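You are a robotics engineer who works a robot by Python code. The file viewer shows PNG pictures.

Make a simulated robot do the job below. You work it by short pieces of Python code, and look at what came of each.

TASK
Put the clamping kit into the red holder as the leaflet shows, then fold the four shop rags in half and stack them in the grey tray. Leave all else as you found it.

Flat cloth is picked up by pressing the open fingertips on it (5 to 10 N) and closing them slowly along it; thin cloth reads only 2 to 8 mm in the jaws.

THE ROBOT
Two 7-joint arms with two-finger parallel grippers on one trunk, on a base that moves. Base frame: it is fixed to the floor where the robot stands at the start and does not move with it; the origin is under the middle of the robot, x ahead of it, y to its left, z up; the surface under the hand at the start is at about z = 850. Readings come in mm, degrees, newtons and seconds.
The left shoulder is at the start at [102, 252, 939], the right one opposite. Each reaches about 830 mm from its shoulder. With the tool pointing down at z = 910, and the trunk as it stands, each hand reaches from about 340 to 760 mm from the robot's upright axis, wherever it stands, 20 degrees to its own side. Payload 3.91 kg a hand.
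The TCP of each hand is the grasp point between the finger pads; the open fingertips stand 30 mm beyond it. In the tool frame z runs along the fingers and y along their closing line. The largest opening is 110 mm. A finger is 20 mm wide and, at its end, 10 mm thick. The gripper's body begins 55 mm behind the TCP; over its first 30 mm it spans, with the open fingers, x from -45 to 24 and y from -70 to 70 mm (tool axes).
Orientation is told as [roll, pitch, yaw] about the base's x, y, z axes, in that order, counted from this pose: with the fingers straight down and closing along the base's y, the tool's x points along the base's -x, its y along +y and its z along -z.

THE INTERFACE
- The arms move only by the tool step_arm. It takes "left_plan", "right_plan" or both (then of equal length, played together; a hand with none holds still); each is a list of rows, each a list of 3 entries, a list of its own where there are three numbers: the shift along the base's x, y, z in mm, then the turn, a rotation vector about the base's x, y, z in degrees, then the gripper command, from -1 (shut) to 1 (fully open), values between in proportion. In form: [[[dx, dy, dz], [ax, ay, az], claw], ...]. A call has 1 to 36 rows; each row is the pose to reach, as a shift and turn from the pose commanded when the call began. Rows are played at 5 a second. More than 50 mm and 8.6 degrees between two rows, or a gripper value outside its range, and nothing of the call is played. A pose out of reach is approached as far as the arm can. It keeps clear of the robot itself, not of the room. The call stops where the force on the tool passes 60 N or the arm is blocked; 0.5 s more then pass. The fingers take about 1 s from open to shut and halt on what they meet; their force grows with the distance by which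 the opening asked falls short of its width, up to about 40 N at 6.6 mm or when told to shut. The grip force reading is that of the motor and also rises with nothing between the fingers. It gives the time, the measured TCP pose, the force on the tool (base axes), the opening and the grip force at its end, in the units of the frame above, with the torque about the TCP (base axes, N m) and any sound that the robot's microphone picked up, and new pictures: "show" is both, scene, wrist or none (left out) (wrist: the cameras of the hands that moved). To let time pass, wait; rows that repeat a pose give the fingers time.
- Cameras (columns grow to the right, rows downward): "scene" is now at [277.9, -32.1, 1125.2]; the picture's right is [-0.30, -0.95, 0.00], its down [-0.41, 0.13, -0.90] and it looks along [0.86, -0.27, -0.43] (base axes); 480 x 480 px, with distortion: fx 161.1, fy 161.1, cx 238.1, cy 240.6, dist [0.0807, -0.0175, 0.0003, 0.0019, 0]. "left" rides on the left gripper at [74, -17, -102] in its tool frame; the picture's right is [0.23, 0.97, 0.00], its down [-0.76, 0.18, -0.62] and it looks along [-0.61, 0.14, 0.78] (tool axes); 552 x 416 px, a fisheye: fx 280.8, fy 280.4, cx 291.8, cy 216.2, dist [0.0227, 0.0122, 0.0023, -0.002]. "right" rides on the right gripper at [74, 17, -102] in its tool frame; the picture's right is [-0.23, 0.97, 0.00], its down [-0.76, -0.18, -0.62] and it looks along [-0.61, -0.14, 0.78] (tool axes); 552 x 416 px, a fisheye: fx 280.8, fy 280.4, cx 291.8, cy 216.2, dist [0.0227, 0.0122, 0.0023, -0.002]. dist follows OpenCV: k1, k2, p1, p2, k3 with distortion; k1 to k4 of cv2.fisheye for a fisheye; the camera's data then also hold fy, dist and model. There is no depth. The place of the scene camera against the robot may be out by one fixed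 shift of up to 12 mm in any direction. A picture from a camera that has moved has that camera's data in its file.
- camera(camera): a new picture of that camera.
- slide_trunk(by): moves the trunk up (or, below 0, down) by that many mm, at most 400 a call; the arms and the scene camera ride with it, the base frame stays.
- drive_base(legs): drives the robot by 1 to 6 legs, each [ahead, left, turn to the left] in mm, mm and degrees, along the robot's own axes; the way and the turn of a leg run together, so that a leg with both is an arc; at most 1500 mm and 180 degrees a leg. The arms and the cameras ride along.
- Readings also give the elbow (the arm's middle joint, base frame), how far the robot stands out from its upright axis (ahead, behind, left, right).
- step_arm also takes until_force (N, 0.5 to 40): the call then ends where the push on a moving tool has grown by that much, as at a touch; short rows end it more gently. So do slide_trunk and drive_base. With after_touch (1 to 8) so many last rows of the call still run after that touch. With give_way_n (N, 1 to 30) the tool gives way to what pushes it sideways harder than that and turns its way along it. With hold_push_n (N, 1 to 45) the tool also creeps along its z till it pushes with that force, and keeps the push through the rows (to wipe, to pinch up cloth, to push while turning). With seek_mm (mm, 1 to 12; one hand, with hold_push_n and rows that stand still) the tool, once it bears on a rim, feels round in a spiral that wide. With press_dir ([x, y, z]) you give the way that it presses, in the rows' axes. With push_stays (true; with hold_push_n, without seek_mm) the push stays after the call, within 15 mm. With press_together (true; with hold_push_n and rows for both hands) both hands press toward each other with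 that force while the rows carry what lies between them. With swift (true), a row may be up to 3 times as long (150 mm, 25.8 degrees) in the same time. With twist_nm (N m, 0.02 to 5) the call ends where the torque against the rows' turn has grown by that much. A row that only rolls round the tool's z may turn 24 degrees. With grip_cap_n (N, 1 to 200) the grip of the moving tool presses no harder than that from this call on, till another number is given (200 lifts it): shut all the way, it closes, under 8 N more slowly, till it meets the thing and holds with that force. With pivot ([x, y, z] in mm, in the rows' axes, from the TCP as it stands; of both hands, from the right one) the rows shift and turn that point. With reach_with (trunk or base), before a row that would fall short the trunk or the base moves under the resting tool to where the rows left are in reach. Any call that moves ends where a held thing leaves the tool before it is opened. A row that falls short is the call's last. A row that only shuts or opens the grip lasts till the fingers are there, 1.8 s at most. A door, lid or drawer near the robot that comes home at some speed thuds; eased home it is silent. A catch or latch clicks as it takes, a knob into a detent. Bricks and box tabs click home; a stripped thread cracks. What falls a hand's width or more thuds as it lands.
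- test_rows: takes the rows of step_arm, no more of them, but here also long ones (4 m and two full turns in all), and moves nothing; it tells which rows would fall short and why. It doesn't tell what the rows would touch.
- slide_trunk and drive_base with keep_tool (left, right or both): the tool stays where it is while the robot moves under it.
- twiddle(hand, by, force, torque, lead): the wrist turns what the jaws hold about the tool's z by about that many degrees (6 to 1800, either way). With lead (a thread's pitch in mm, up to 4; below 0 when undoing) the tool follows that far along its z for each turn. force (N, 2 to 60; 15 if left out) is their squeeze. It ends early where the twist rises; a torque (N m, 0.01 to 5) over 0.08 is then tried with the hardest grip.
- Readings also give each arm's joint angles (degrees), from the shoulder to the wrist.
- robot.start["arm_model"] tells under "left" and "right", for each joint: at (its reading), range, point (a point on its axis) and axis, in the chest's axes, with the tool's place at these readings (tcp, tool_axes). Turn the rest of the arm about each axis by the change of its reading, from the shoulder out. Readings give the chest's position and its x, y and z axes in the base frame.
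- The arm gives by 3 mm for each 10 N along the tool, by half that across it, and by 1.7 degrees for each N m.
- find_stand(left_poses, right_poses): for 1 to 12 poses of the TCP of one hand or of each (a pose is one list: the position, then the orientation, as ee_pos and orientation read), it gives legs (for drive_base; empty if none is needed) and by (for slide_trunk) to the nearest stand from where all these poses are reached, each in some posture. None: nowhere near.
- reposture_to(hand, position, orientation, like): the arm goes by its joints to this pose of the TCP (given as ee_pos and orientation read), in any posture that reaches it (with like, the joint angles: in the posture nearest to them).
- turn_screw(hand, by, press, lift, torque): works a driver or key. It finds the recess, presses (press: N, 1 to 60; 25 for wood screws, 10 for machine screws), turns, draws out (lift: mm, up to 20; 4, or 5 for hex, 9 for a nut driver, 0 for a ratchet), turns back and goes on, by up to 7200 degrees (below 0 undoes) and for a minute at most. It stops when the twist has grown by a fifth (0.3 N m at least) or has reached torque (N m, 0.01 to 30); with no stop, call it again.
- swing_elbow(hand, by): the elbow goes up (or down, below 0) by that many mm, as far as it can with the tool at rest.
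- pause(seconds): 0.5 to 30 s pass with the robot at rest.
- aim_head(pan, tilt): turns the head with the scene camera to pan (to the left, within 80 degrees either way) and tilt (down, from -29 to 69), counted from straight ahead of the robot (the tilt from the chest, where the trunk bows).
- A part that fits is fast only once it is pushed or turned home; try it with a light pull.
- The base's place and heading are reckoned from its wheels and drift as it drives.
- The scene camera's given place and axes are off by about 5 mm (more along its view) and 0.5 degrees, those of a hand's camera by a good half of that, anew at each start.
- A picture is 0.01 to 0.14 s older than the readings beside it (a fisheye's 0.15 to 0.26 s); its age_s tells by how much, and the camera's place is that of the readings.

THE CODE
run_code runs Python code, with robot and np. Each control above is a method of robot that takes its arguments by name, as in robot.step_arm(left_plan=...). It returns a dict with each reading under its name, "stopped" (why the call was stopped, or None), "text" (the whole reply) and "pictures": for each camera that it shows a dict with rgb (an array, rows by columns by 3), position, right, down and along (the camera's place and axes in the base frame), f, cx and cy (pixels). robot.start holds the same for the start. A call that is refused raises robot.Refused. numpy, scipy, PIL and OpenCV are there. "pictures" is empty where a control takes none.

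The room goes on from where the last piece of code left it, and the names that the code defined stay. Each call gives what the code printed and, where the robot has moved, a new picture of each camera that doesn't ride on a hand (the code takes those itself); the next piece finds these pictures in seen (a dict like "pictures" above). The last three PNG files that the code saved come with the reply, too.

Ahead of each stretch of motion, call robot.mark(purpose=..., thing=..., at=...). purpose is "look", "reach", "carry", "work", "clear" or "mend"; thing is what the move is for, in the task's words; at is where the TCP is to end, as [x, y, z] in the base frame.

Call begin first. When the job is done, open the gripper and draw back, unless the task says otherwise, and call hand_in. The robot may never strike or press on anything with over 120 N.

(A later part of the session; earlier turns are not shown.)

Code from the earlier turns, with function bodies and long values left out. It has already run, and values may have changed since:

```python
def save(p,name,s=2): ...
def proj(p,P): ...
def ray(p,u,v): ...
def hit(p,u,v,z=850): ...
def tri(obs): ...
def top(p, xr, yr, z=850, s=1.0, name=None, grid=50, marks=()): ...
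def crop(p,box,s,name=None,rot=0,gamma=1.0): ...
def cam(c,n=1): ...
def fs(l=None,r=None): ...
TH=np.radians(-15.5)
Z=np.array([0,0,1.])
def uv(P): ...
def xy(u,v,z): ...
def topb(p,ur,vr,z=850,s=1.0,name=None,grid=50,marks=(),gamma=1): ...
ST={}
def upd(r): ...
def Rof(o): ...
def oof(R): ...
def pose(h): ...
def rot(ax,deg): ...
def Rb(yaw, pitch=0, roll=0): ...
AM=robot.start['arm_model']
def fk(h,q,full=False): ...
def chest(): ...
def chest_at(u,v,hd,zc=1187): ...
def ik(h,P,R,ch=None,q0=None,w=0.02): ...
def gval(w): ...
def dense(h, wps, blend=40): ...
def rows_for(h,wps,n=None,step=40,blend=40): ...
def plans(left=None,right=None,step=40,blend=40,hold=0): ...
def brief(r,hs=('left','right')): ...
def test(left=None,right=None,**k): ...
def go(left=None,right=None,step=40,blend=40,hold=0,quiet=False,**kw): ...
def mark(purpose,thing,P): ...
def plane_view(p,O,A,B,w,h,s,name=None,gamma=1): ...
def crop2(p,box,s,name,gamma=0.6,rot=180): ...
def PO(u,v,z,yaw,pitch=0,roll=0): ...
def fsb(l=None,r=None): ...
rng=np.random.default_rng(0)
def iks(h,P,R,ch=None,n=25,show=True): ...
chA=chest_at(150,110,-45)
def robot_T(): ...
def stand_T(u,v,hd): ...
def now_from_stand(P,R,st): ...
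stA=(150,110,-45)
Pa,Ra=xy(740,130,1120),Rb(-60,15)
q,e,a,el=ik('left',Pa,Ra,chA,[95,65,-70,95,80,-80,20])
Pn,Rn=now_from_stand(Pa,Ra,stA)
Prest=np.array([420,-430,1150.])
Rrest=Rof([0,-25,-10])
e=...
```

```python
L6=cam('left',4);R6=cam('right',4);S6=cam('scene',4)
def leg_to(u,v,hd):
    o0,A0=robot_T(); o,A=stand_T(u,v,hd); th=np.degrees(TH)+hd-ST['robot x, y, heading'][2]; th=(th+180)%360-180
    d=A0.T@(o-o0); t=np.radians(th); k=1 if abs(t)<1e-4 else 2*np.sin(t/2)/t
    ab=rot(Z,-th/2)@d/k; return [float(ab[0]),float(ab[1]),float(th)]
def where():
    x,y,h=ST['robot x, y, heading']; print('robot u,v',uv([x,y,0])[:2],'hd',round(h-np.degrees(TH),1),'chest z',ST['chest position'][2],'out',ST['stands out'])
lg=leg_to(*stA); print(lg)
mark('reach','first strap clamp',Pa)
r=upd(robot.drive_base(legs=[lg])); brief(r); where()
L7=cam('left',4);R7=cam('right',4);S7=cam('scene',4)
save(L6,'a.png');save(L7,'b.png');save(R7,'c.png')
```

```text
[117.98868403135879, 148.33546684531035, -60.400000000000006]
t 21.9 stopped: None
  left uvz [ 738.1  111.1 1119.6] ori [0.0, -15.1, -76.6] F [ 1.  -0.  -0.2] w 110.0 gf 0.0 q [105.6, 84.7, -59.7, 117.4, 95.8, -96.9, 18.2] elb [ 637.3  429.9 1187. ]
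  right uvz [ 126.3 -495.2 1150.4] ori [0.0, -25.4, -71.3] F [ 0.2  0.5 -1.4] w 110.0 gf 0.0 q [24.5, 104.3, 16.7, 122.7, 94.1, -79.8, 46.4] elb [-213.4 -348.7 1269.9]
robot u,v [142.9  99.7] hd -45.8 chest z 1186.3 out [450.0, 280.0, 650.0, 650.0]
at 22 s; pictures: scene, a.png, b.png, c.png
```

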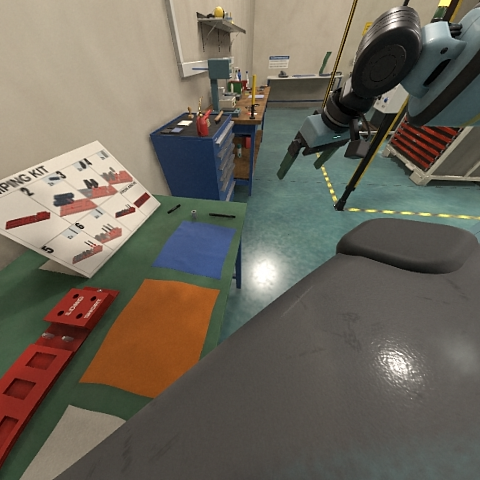

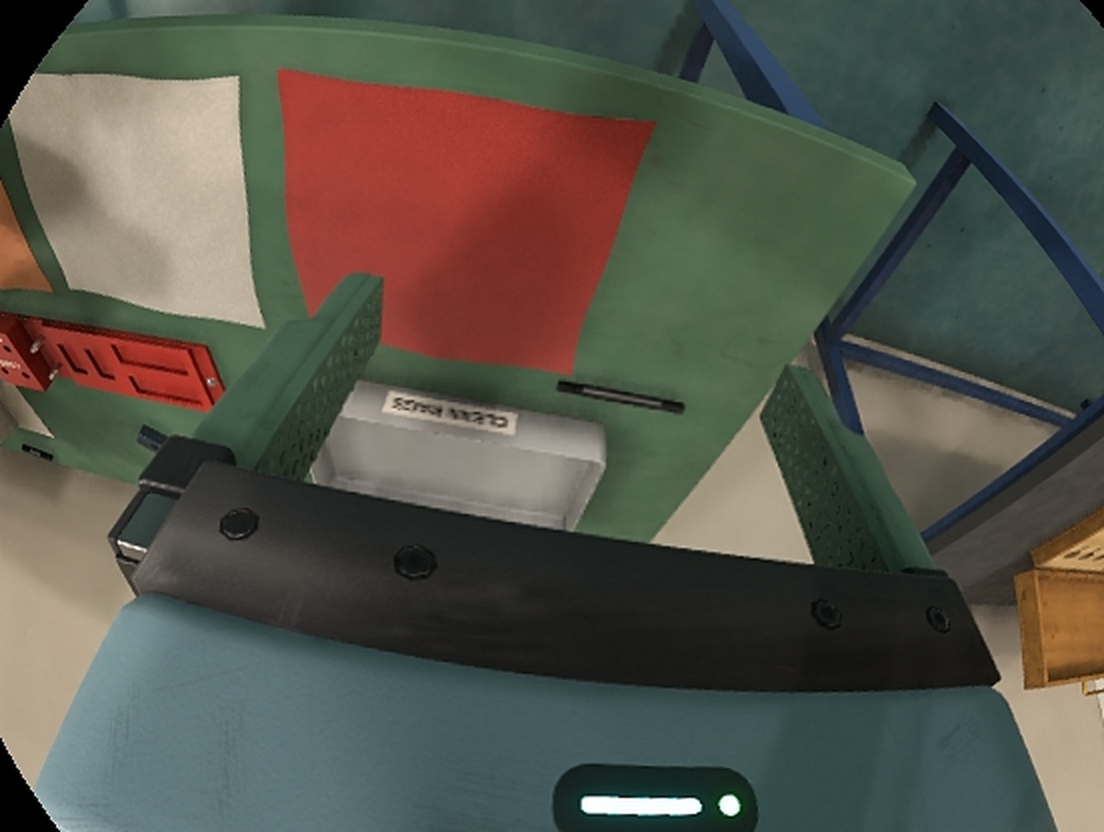

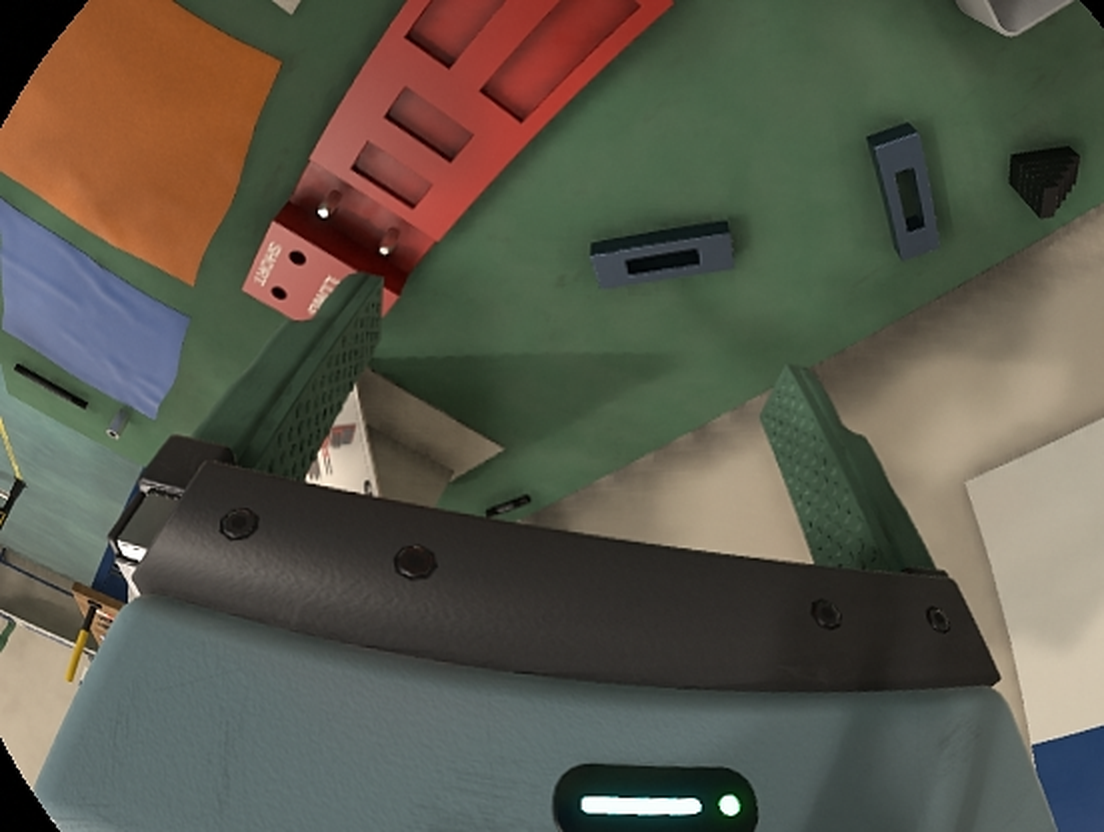

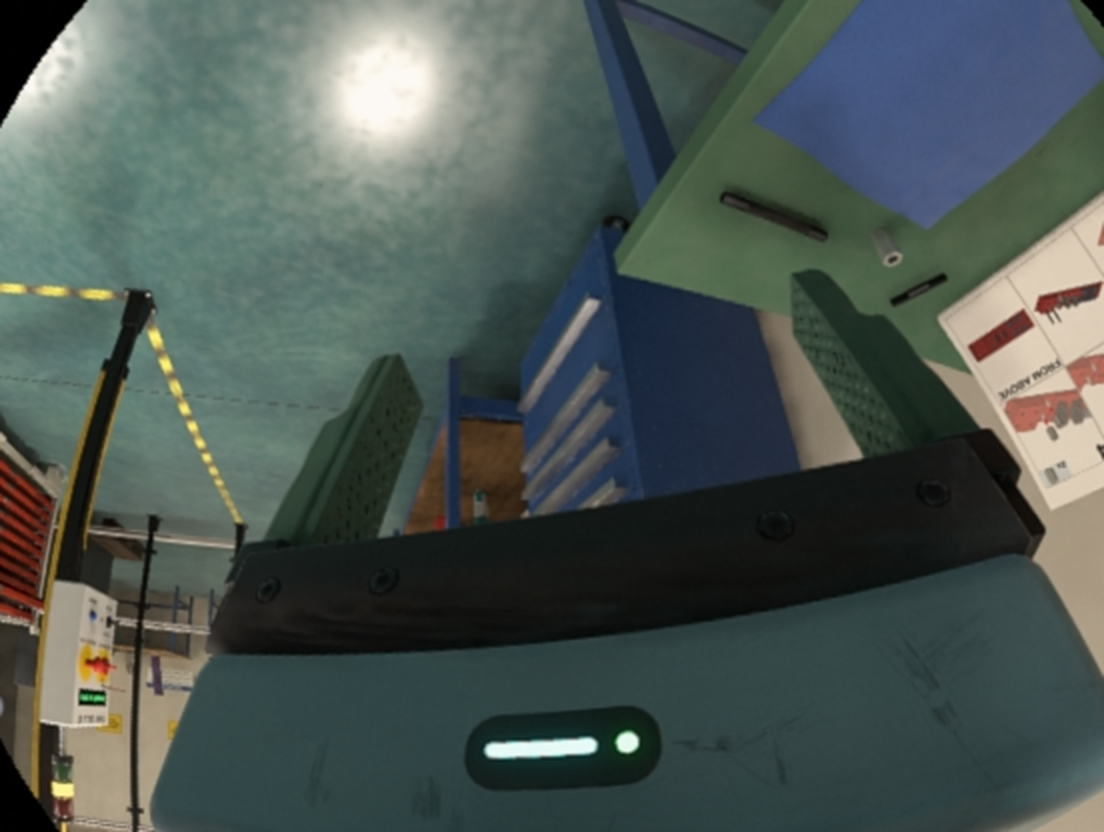

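```python
L7=cam('left',12)
crop2(L7,(420,45,552,145),9,'a.png',0.45)
topb(L7,(550,1100),(-450,400),z=852,s=1.6,name='b.png',gamma=0.7)
r=upd(robot.aim_head(pan=35,tilt=38)); S8=cam('scene',6); crop(S8,(0,100,480,380),3,'c.png',gamma=0.75)
```

```text
at 24 s; pictures: scene, a.png, b.png, c.png
```

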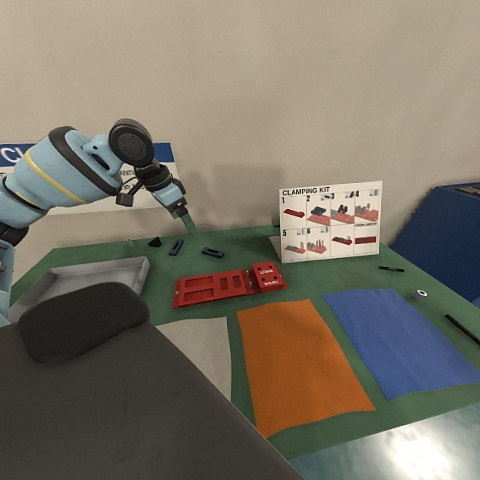

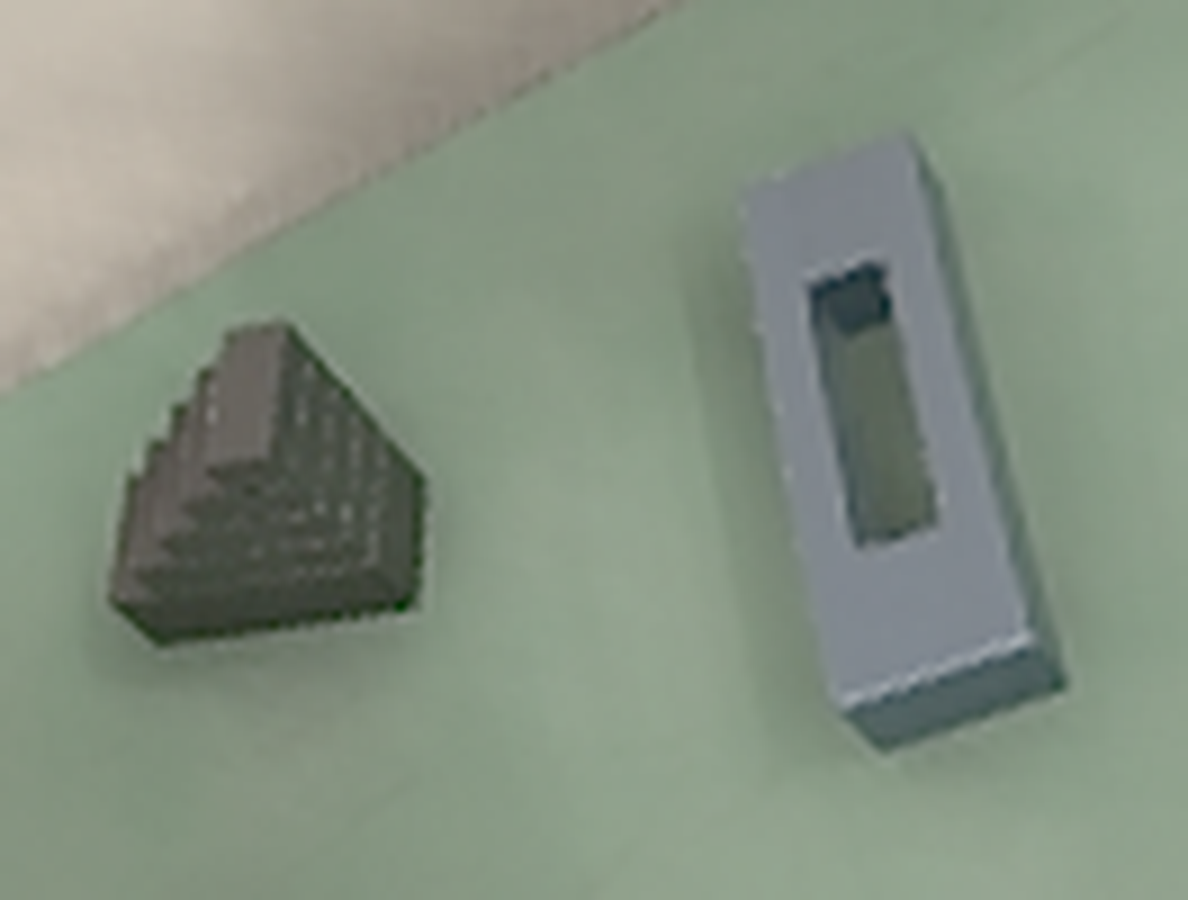

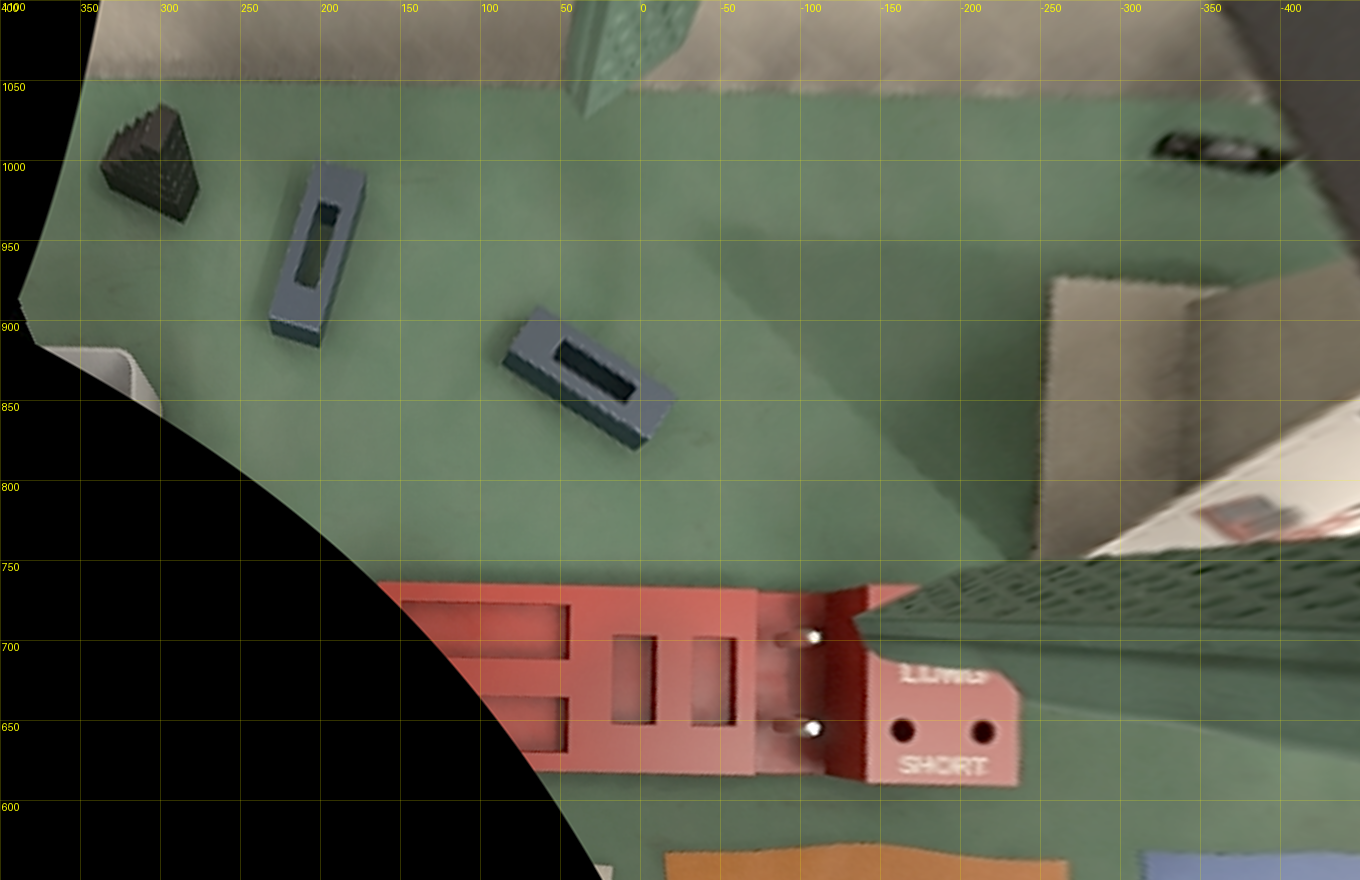

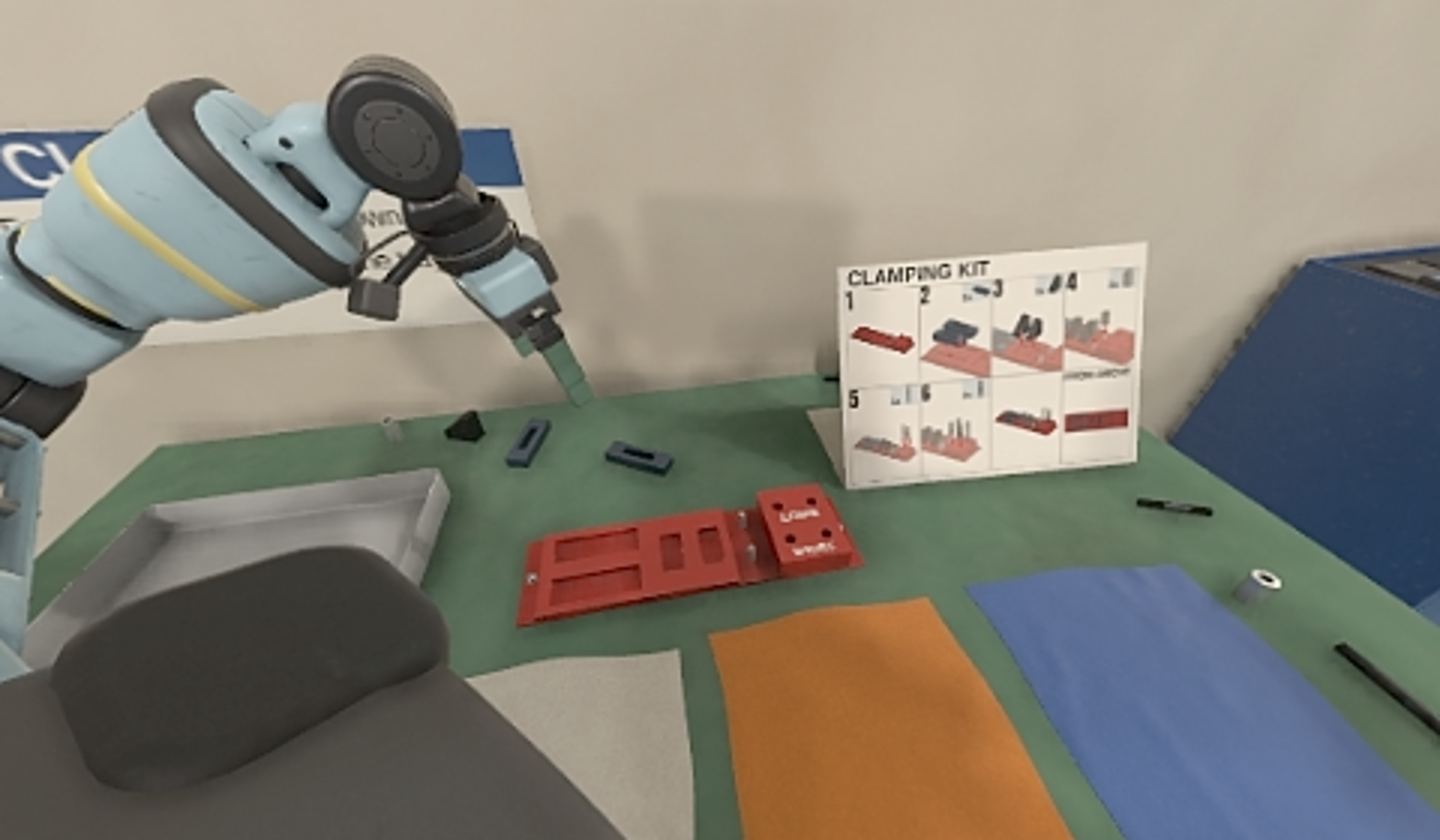

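```python
P1,R1=xy(880,40,1040),Rb(-95,28)
test(left=[(P1,R1)]); print(ik('left',P1,R1))
mark('reach','first strap clamp',P1)
go(left=[(P1,R1,100)],hold=1)
L8=cam('left',8); print(uv(L8['position']))
crop(L8,(0,0,552,340),3,'a.png',rot=180,gamma=0.7)
```

```text
every row is in reach
(array([ 95. ,  68.3, -59.9,  76.6,  99.5, -81.3, -42.8]), np.float64(0.009941668552253183), np.float64(0.0046919853305143625), array([ 745.4,  153.3, 1149.1]))
t 25.8 stopped: None
  left uvz [ 879.4   40.6 1039.9] ori [0.1, -28.0, -110.6] F [ 2.   0.3 -0.3] w 101.3 gf 0.2 q [95.3, 68.5, -60.5, 76.8, 99.7, -81.0, -42.9] elb [ 676.9  347.3 1149.9]
  > left joints allow a turn about the tool's z of: [130.0, -210.0]
[ 871.9  154.7 1096. ]
at 26 s; pictures: scene, a.png
```

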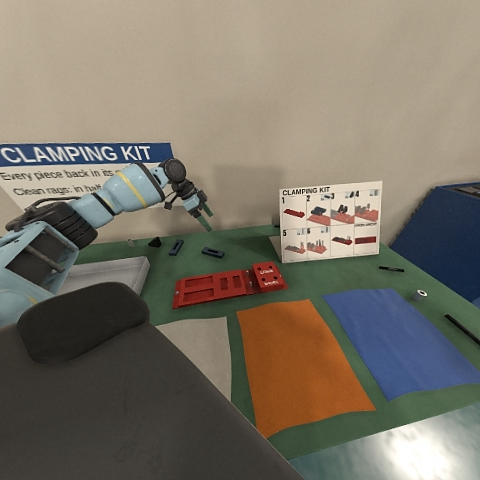

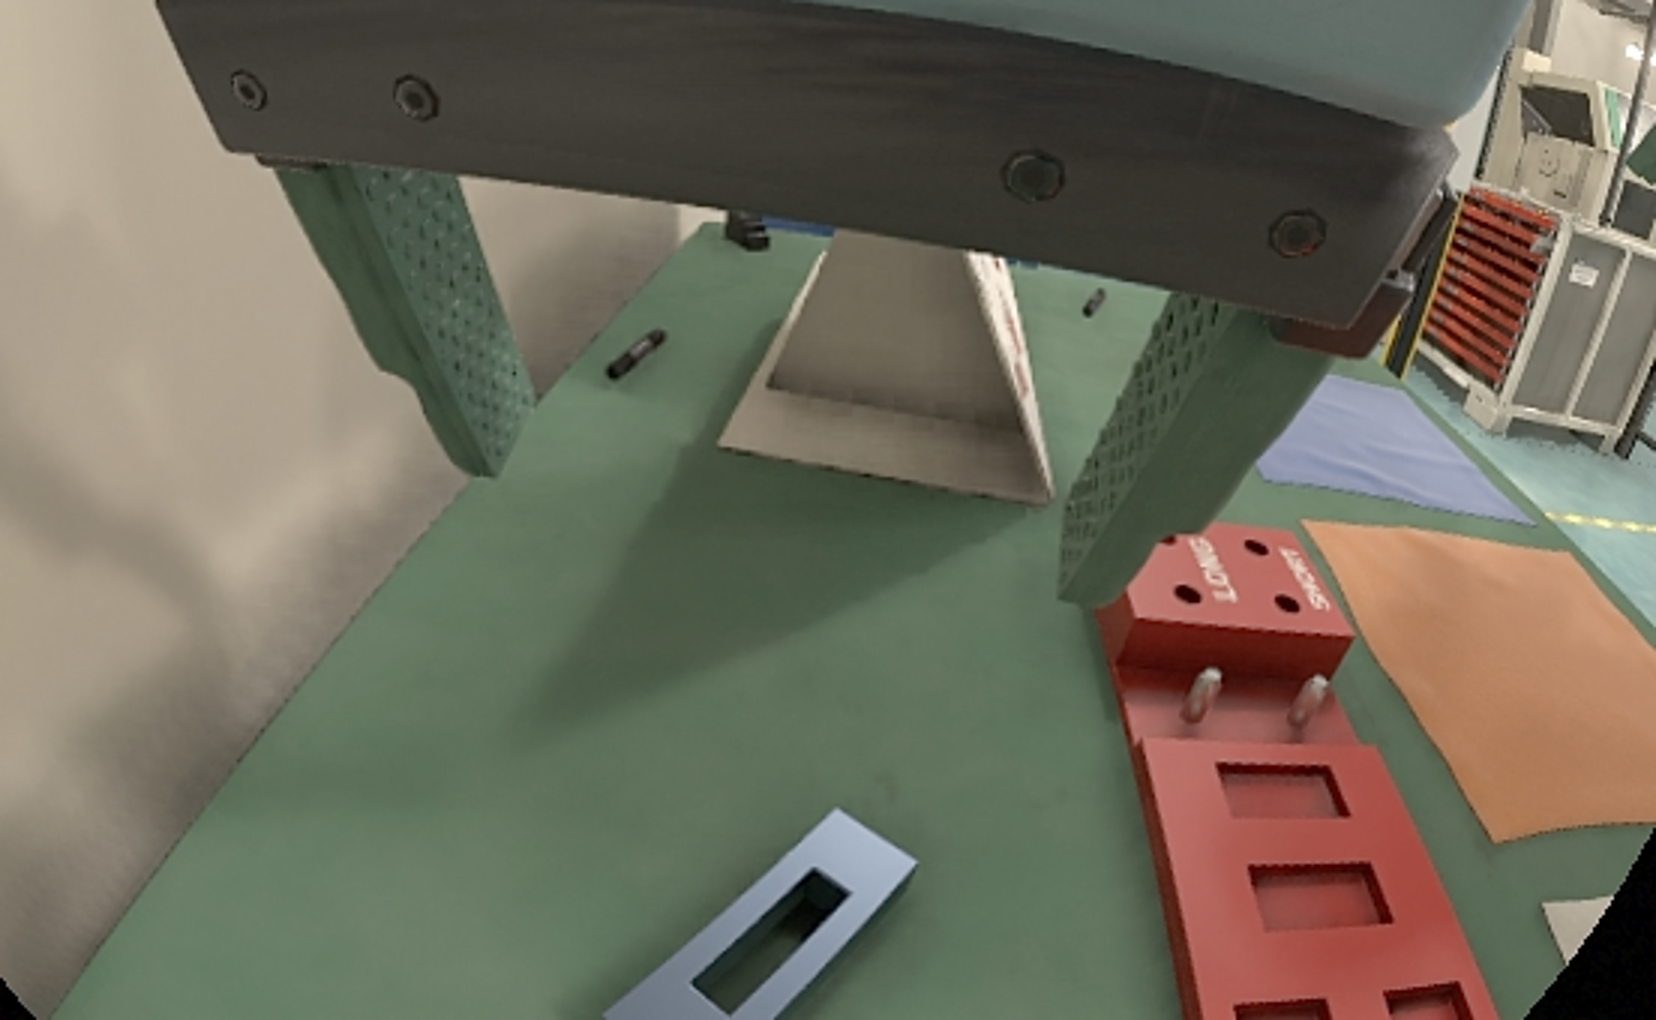

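```python
def un(x,y,box=(0,0,552,340),s=3): return box[2]-x/s-0.5, box[3]-y/s-0.5
for nm,(x,y) in dict(blockfront=(757,250),blockL=(727,238),blockR=(770,246),corner=(700,223),stud_a=(613,377),stud_b=(660,336),basecorner=(720,447),lfcorner=(1050,503),gusset=(768,385),basefar=(825,253)).items():
    print(nm,uv(hit(L8,*un(x,y),852)))
crop2(L8,(270,190,370,280),10,'a.png',0.5)
crop2(L8,(40,0,360,180),5,'b.png',0.7)
crop2(L7,(110,0,380,170),5,'c.png',0.7)
```

```text
blockfront [ 965.8 -691.6  852. ]
blockL [1003.3 -723.1  852. ]
blockR [ 954.7 -713.6  852. ]
corner [1043.5 -772.6  852. ]
stud_a [1015.8 -342.4  852. ]
stud_b [1003.3 -424.5  852. ]
basecorner [ 929.3 -271.4  852. ]
lfcorner [ 733.8 -260.8  852. ]
gusset [ 912.7 -365.8  852. ]
basefar [ 895.4 -715.5  852. ]
at 26 s; pictures: a.png, b.png, c.png
```

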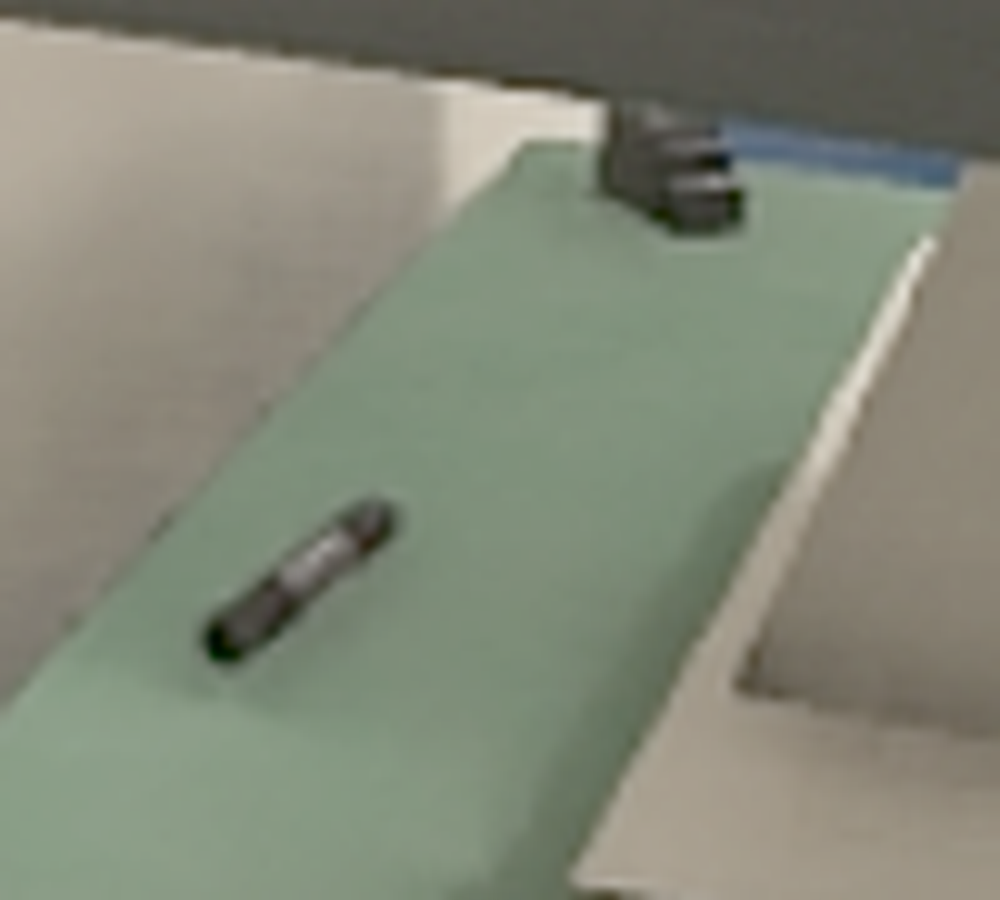

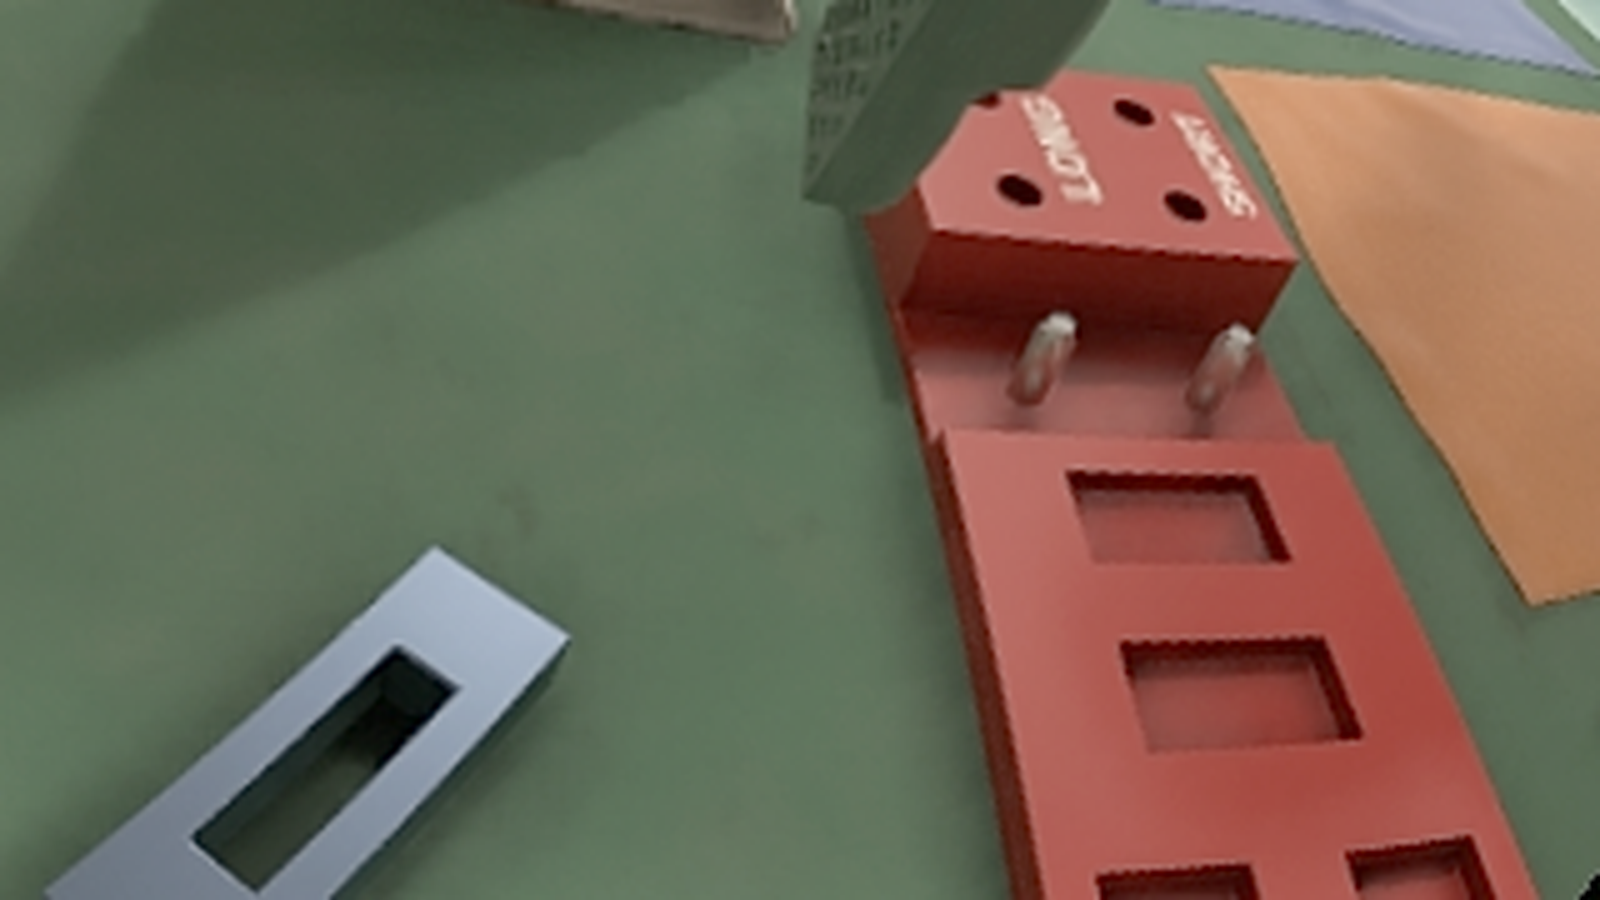

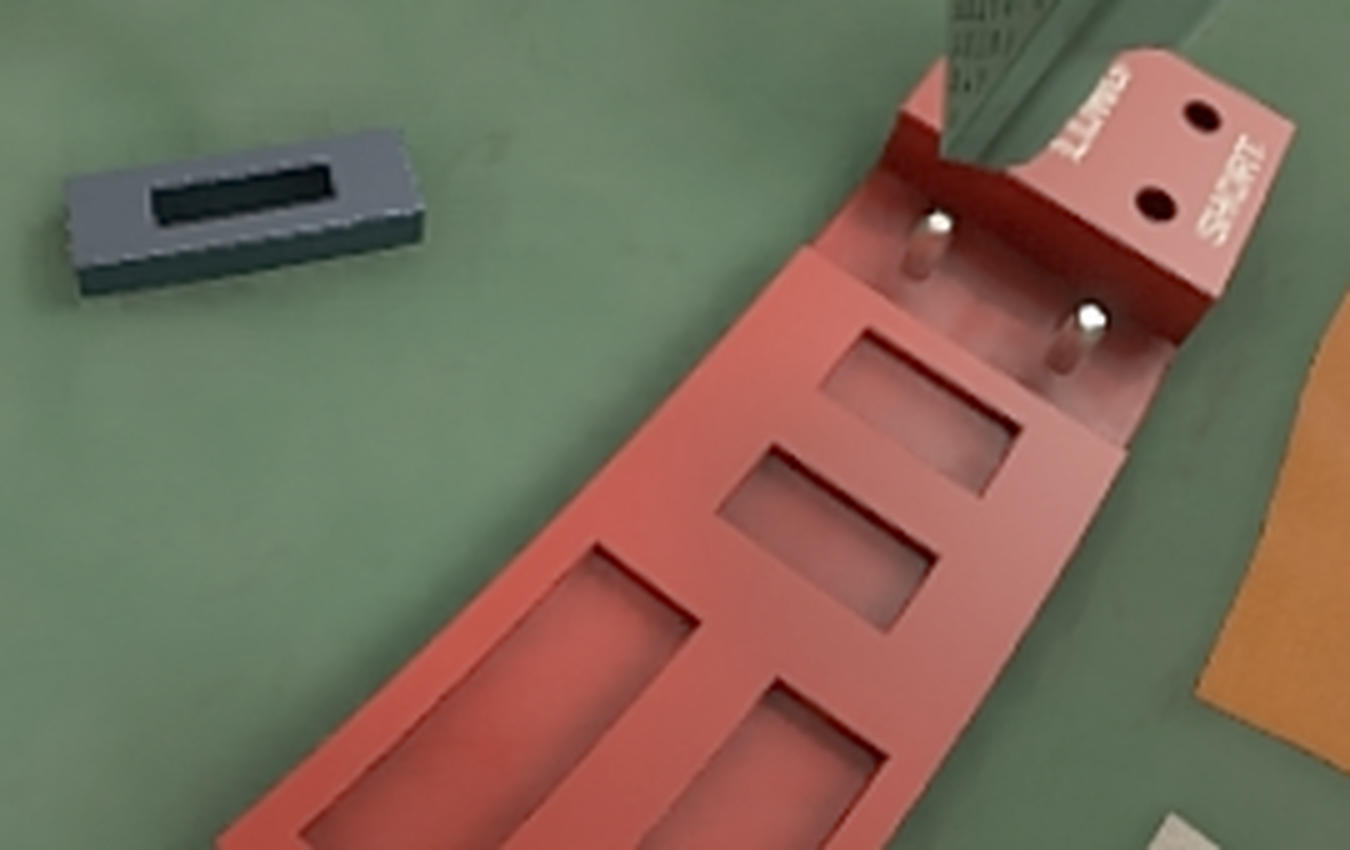

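```python
b8=(40,0,360,180);b7=(110,0,380,170)
F8=dict(hSL=(1185,206),hSR=(1133,112),bBL=(934,229),bFL=(1297,262),pB=(1059,322),pF=(1239,335),pBb=(1026,392),pFb=(1204,400),
 s2BR=(1067,471),s2FR=(1256,476),s2FL=(1291,561),s2BL=(1094,562),s1BR=(1119,643),s1FR=(1325,637),s1FL=(1363,738),s1BL=(1149,751),
 cBBR=(1098,875),cBFR=(1250,864),cFBR=(1346,853),cFFR=(1473,837),plBR=(945,430),plFR=(1335,443),st1=(436,545),st2=(571,637),sl1=(398,646),sl2=(461,688),sl3=(192,838))
F7=dict(hSL=(1156,204),hSR=(1202,116),bBL=(902,110),bFL=(1218,297),pB=(938,222),pF=(1093,316),pBb=(918,265),pFb=(1065,360),
 s2BR=(867,328),s2FR=(1023,427),s2FL=(983,496),s2BL=(820,386),s1BR=(773,444),s1FR=(940,556),s1FL=(887,631),s1BL=(716,511),
 cBBR=(596,542),cBFR=(701,622),cFBR=(778,677),cFFR=(889,756),plBR=(808,246),plFR=(1128,453),st1=(403,127),st2=(424,206),sl1=(329,164),sl2=(335,197),sl3=(151,189))
for k in F8:
    X,e=tri([(L8,*un(*F8[k],b8,5)),(L7,*un(*F7[k],b7,5))]); print(k,uv(X),e)
```

```text
hSL [ 647.5 -130.1  888.3] [array([-0.3, -1.3]), array([-0.3,  1.2])]
hSR [ 646.8 -174.7  888.9] [array([-0.3, -1.3]), array([-0.3,  1.2])]
bBL [ 729.3 -112.3  886.6] [array([-0.3, -1.9]), array([-0.4,  1.5])]
bFL [ 617.9 -110.3  887.2] [array([-0.2, -0.9]), array([-0.3,  0.8])]
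pB [700.9 -85.2 882.6] [array([-0.3, -1.8]), array([-0.5,  1.4])]
pF [648. -84. 883.] [array([-0.2, -1.1]), array([-0.3,  1. ])]
pBb [699.9 -86.  858.7] [array([-0.2, -1. ]), array([-0.3,  0.8])]
pFb [646.9 -84.  859.8] [array([-0.2, -1.1]), array([-0.4,  0.9])]
s2BR [700.9 -53.  864.7] [array([-0.2, -1.7]), array([-0.6,  1.3])]
s2FR [648.2 -51.2 866.3] [array([-0.2, -1.1]), array([-0.4,  0.9])]
s2FL [647.5 -26.3 864.3] [array([-0.1, -0.9]), array([-0.4,  0.7])]
s2BL [701.5 -27.5 864.1] [array([-0.1, -0.9]), array([-0.3,  0.7])]
s1BR [702.1  -4.8 864. ] [array([-0.2, -1.4]), array([-0.6,  1. ])]
s1FR [648.7  -3.3 865.5] [array([-0.1, -0.9]), array([-0.4,  0.7])]
s1FL [649.3  22.8 864.8] [array([-0.1, -0.6]), array([-0.3,  0.4])]
s1BL [702.7  21.2 863.5] [array([-0.1, -1. ]), array([-0.4,  0.7])]
cBBR [721.   47.4 862.7] [array([-0.1, -1.1]), array([-0.5,  0.7])]
cBFR [687.9  48.5 863.8] [array([-0.1, -1. ]), array([-0.5,  0.6])]
cFBR [664.7  48.8 864.2] [array([-0.1, -0.8]), array([-0.4,  0.6])]
cFFR [631.6  50.1 865.1] [array([-0.1, -0.6]), array([-0.3,  0.4])]
plBR [729.4 -66.1 864. ] [array([-0.2, -1.2]), array([-0.4,  0.9])]
plFR [618.4 -61.4 867.3] [array([-0.2, -1. ]), array([-0.3,  0.8])]
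st1 [847.1 -20.2 863.1] [array([-0.1, -2.1]), array([-0.6,  1.3])]
st2 [820.8   0.1 866.6] [array([-0.1, -1.5]), array([-0.5,  0.9])]
sl1 [852.7   5.9 863.8] [array([-0.1, -2.4]), array([-0.8,  1.3])]
sl2 [841.   15.3 867.3] [array([-0. , -2.2]), array([-0.7,  1.2])]
sl3 [883.1  49.7 861.5] [array([ 0.2, -1.6]), array([-0.6,  0.7])]
at 26 s; pictures: none, as the robot has not moved
```

```python
P2,R2=xy(862,33,935),Rb(-124.5,0)
print(ik('left',P2,R2))
mark('reach','first strap clamp',xy(862,33,886))
go(left=[(P2,R2,60)],hold=1)
L9=cam('left',8); print(uv(L9['position']))
crop(L9,(0,0,552,340),3,'a.png',rot=180,gamma=0.7)
```

```text
(array([ 96.1,  58. , -73.8,  74.6,  81.2, -89.9, -63.2]), np.float64(0.002691158647395662), np.float64(0.001463603682724082), array([ 740.6,   93.8, 1130.3]))
t 27.8 stopped: None
  left uvz [862.6  32.5 935.4] ori [0.0, 0.0, -140.1] F [-0.   0.1 -0.2] w 61.3 gf 0.1 q [95.3, 57.7, -72.8, 74.2, 80.6, -90.1, -63.4] elb [ 688.1  287.5 1129.1]
  > left joints allow a turn about the tool's z of: [110.0, -230.0]
[ 889.7  102.9 1038.2]
at 28 s; pictures: scene, a.png
```

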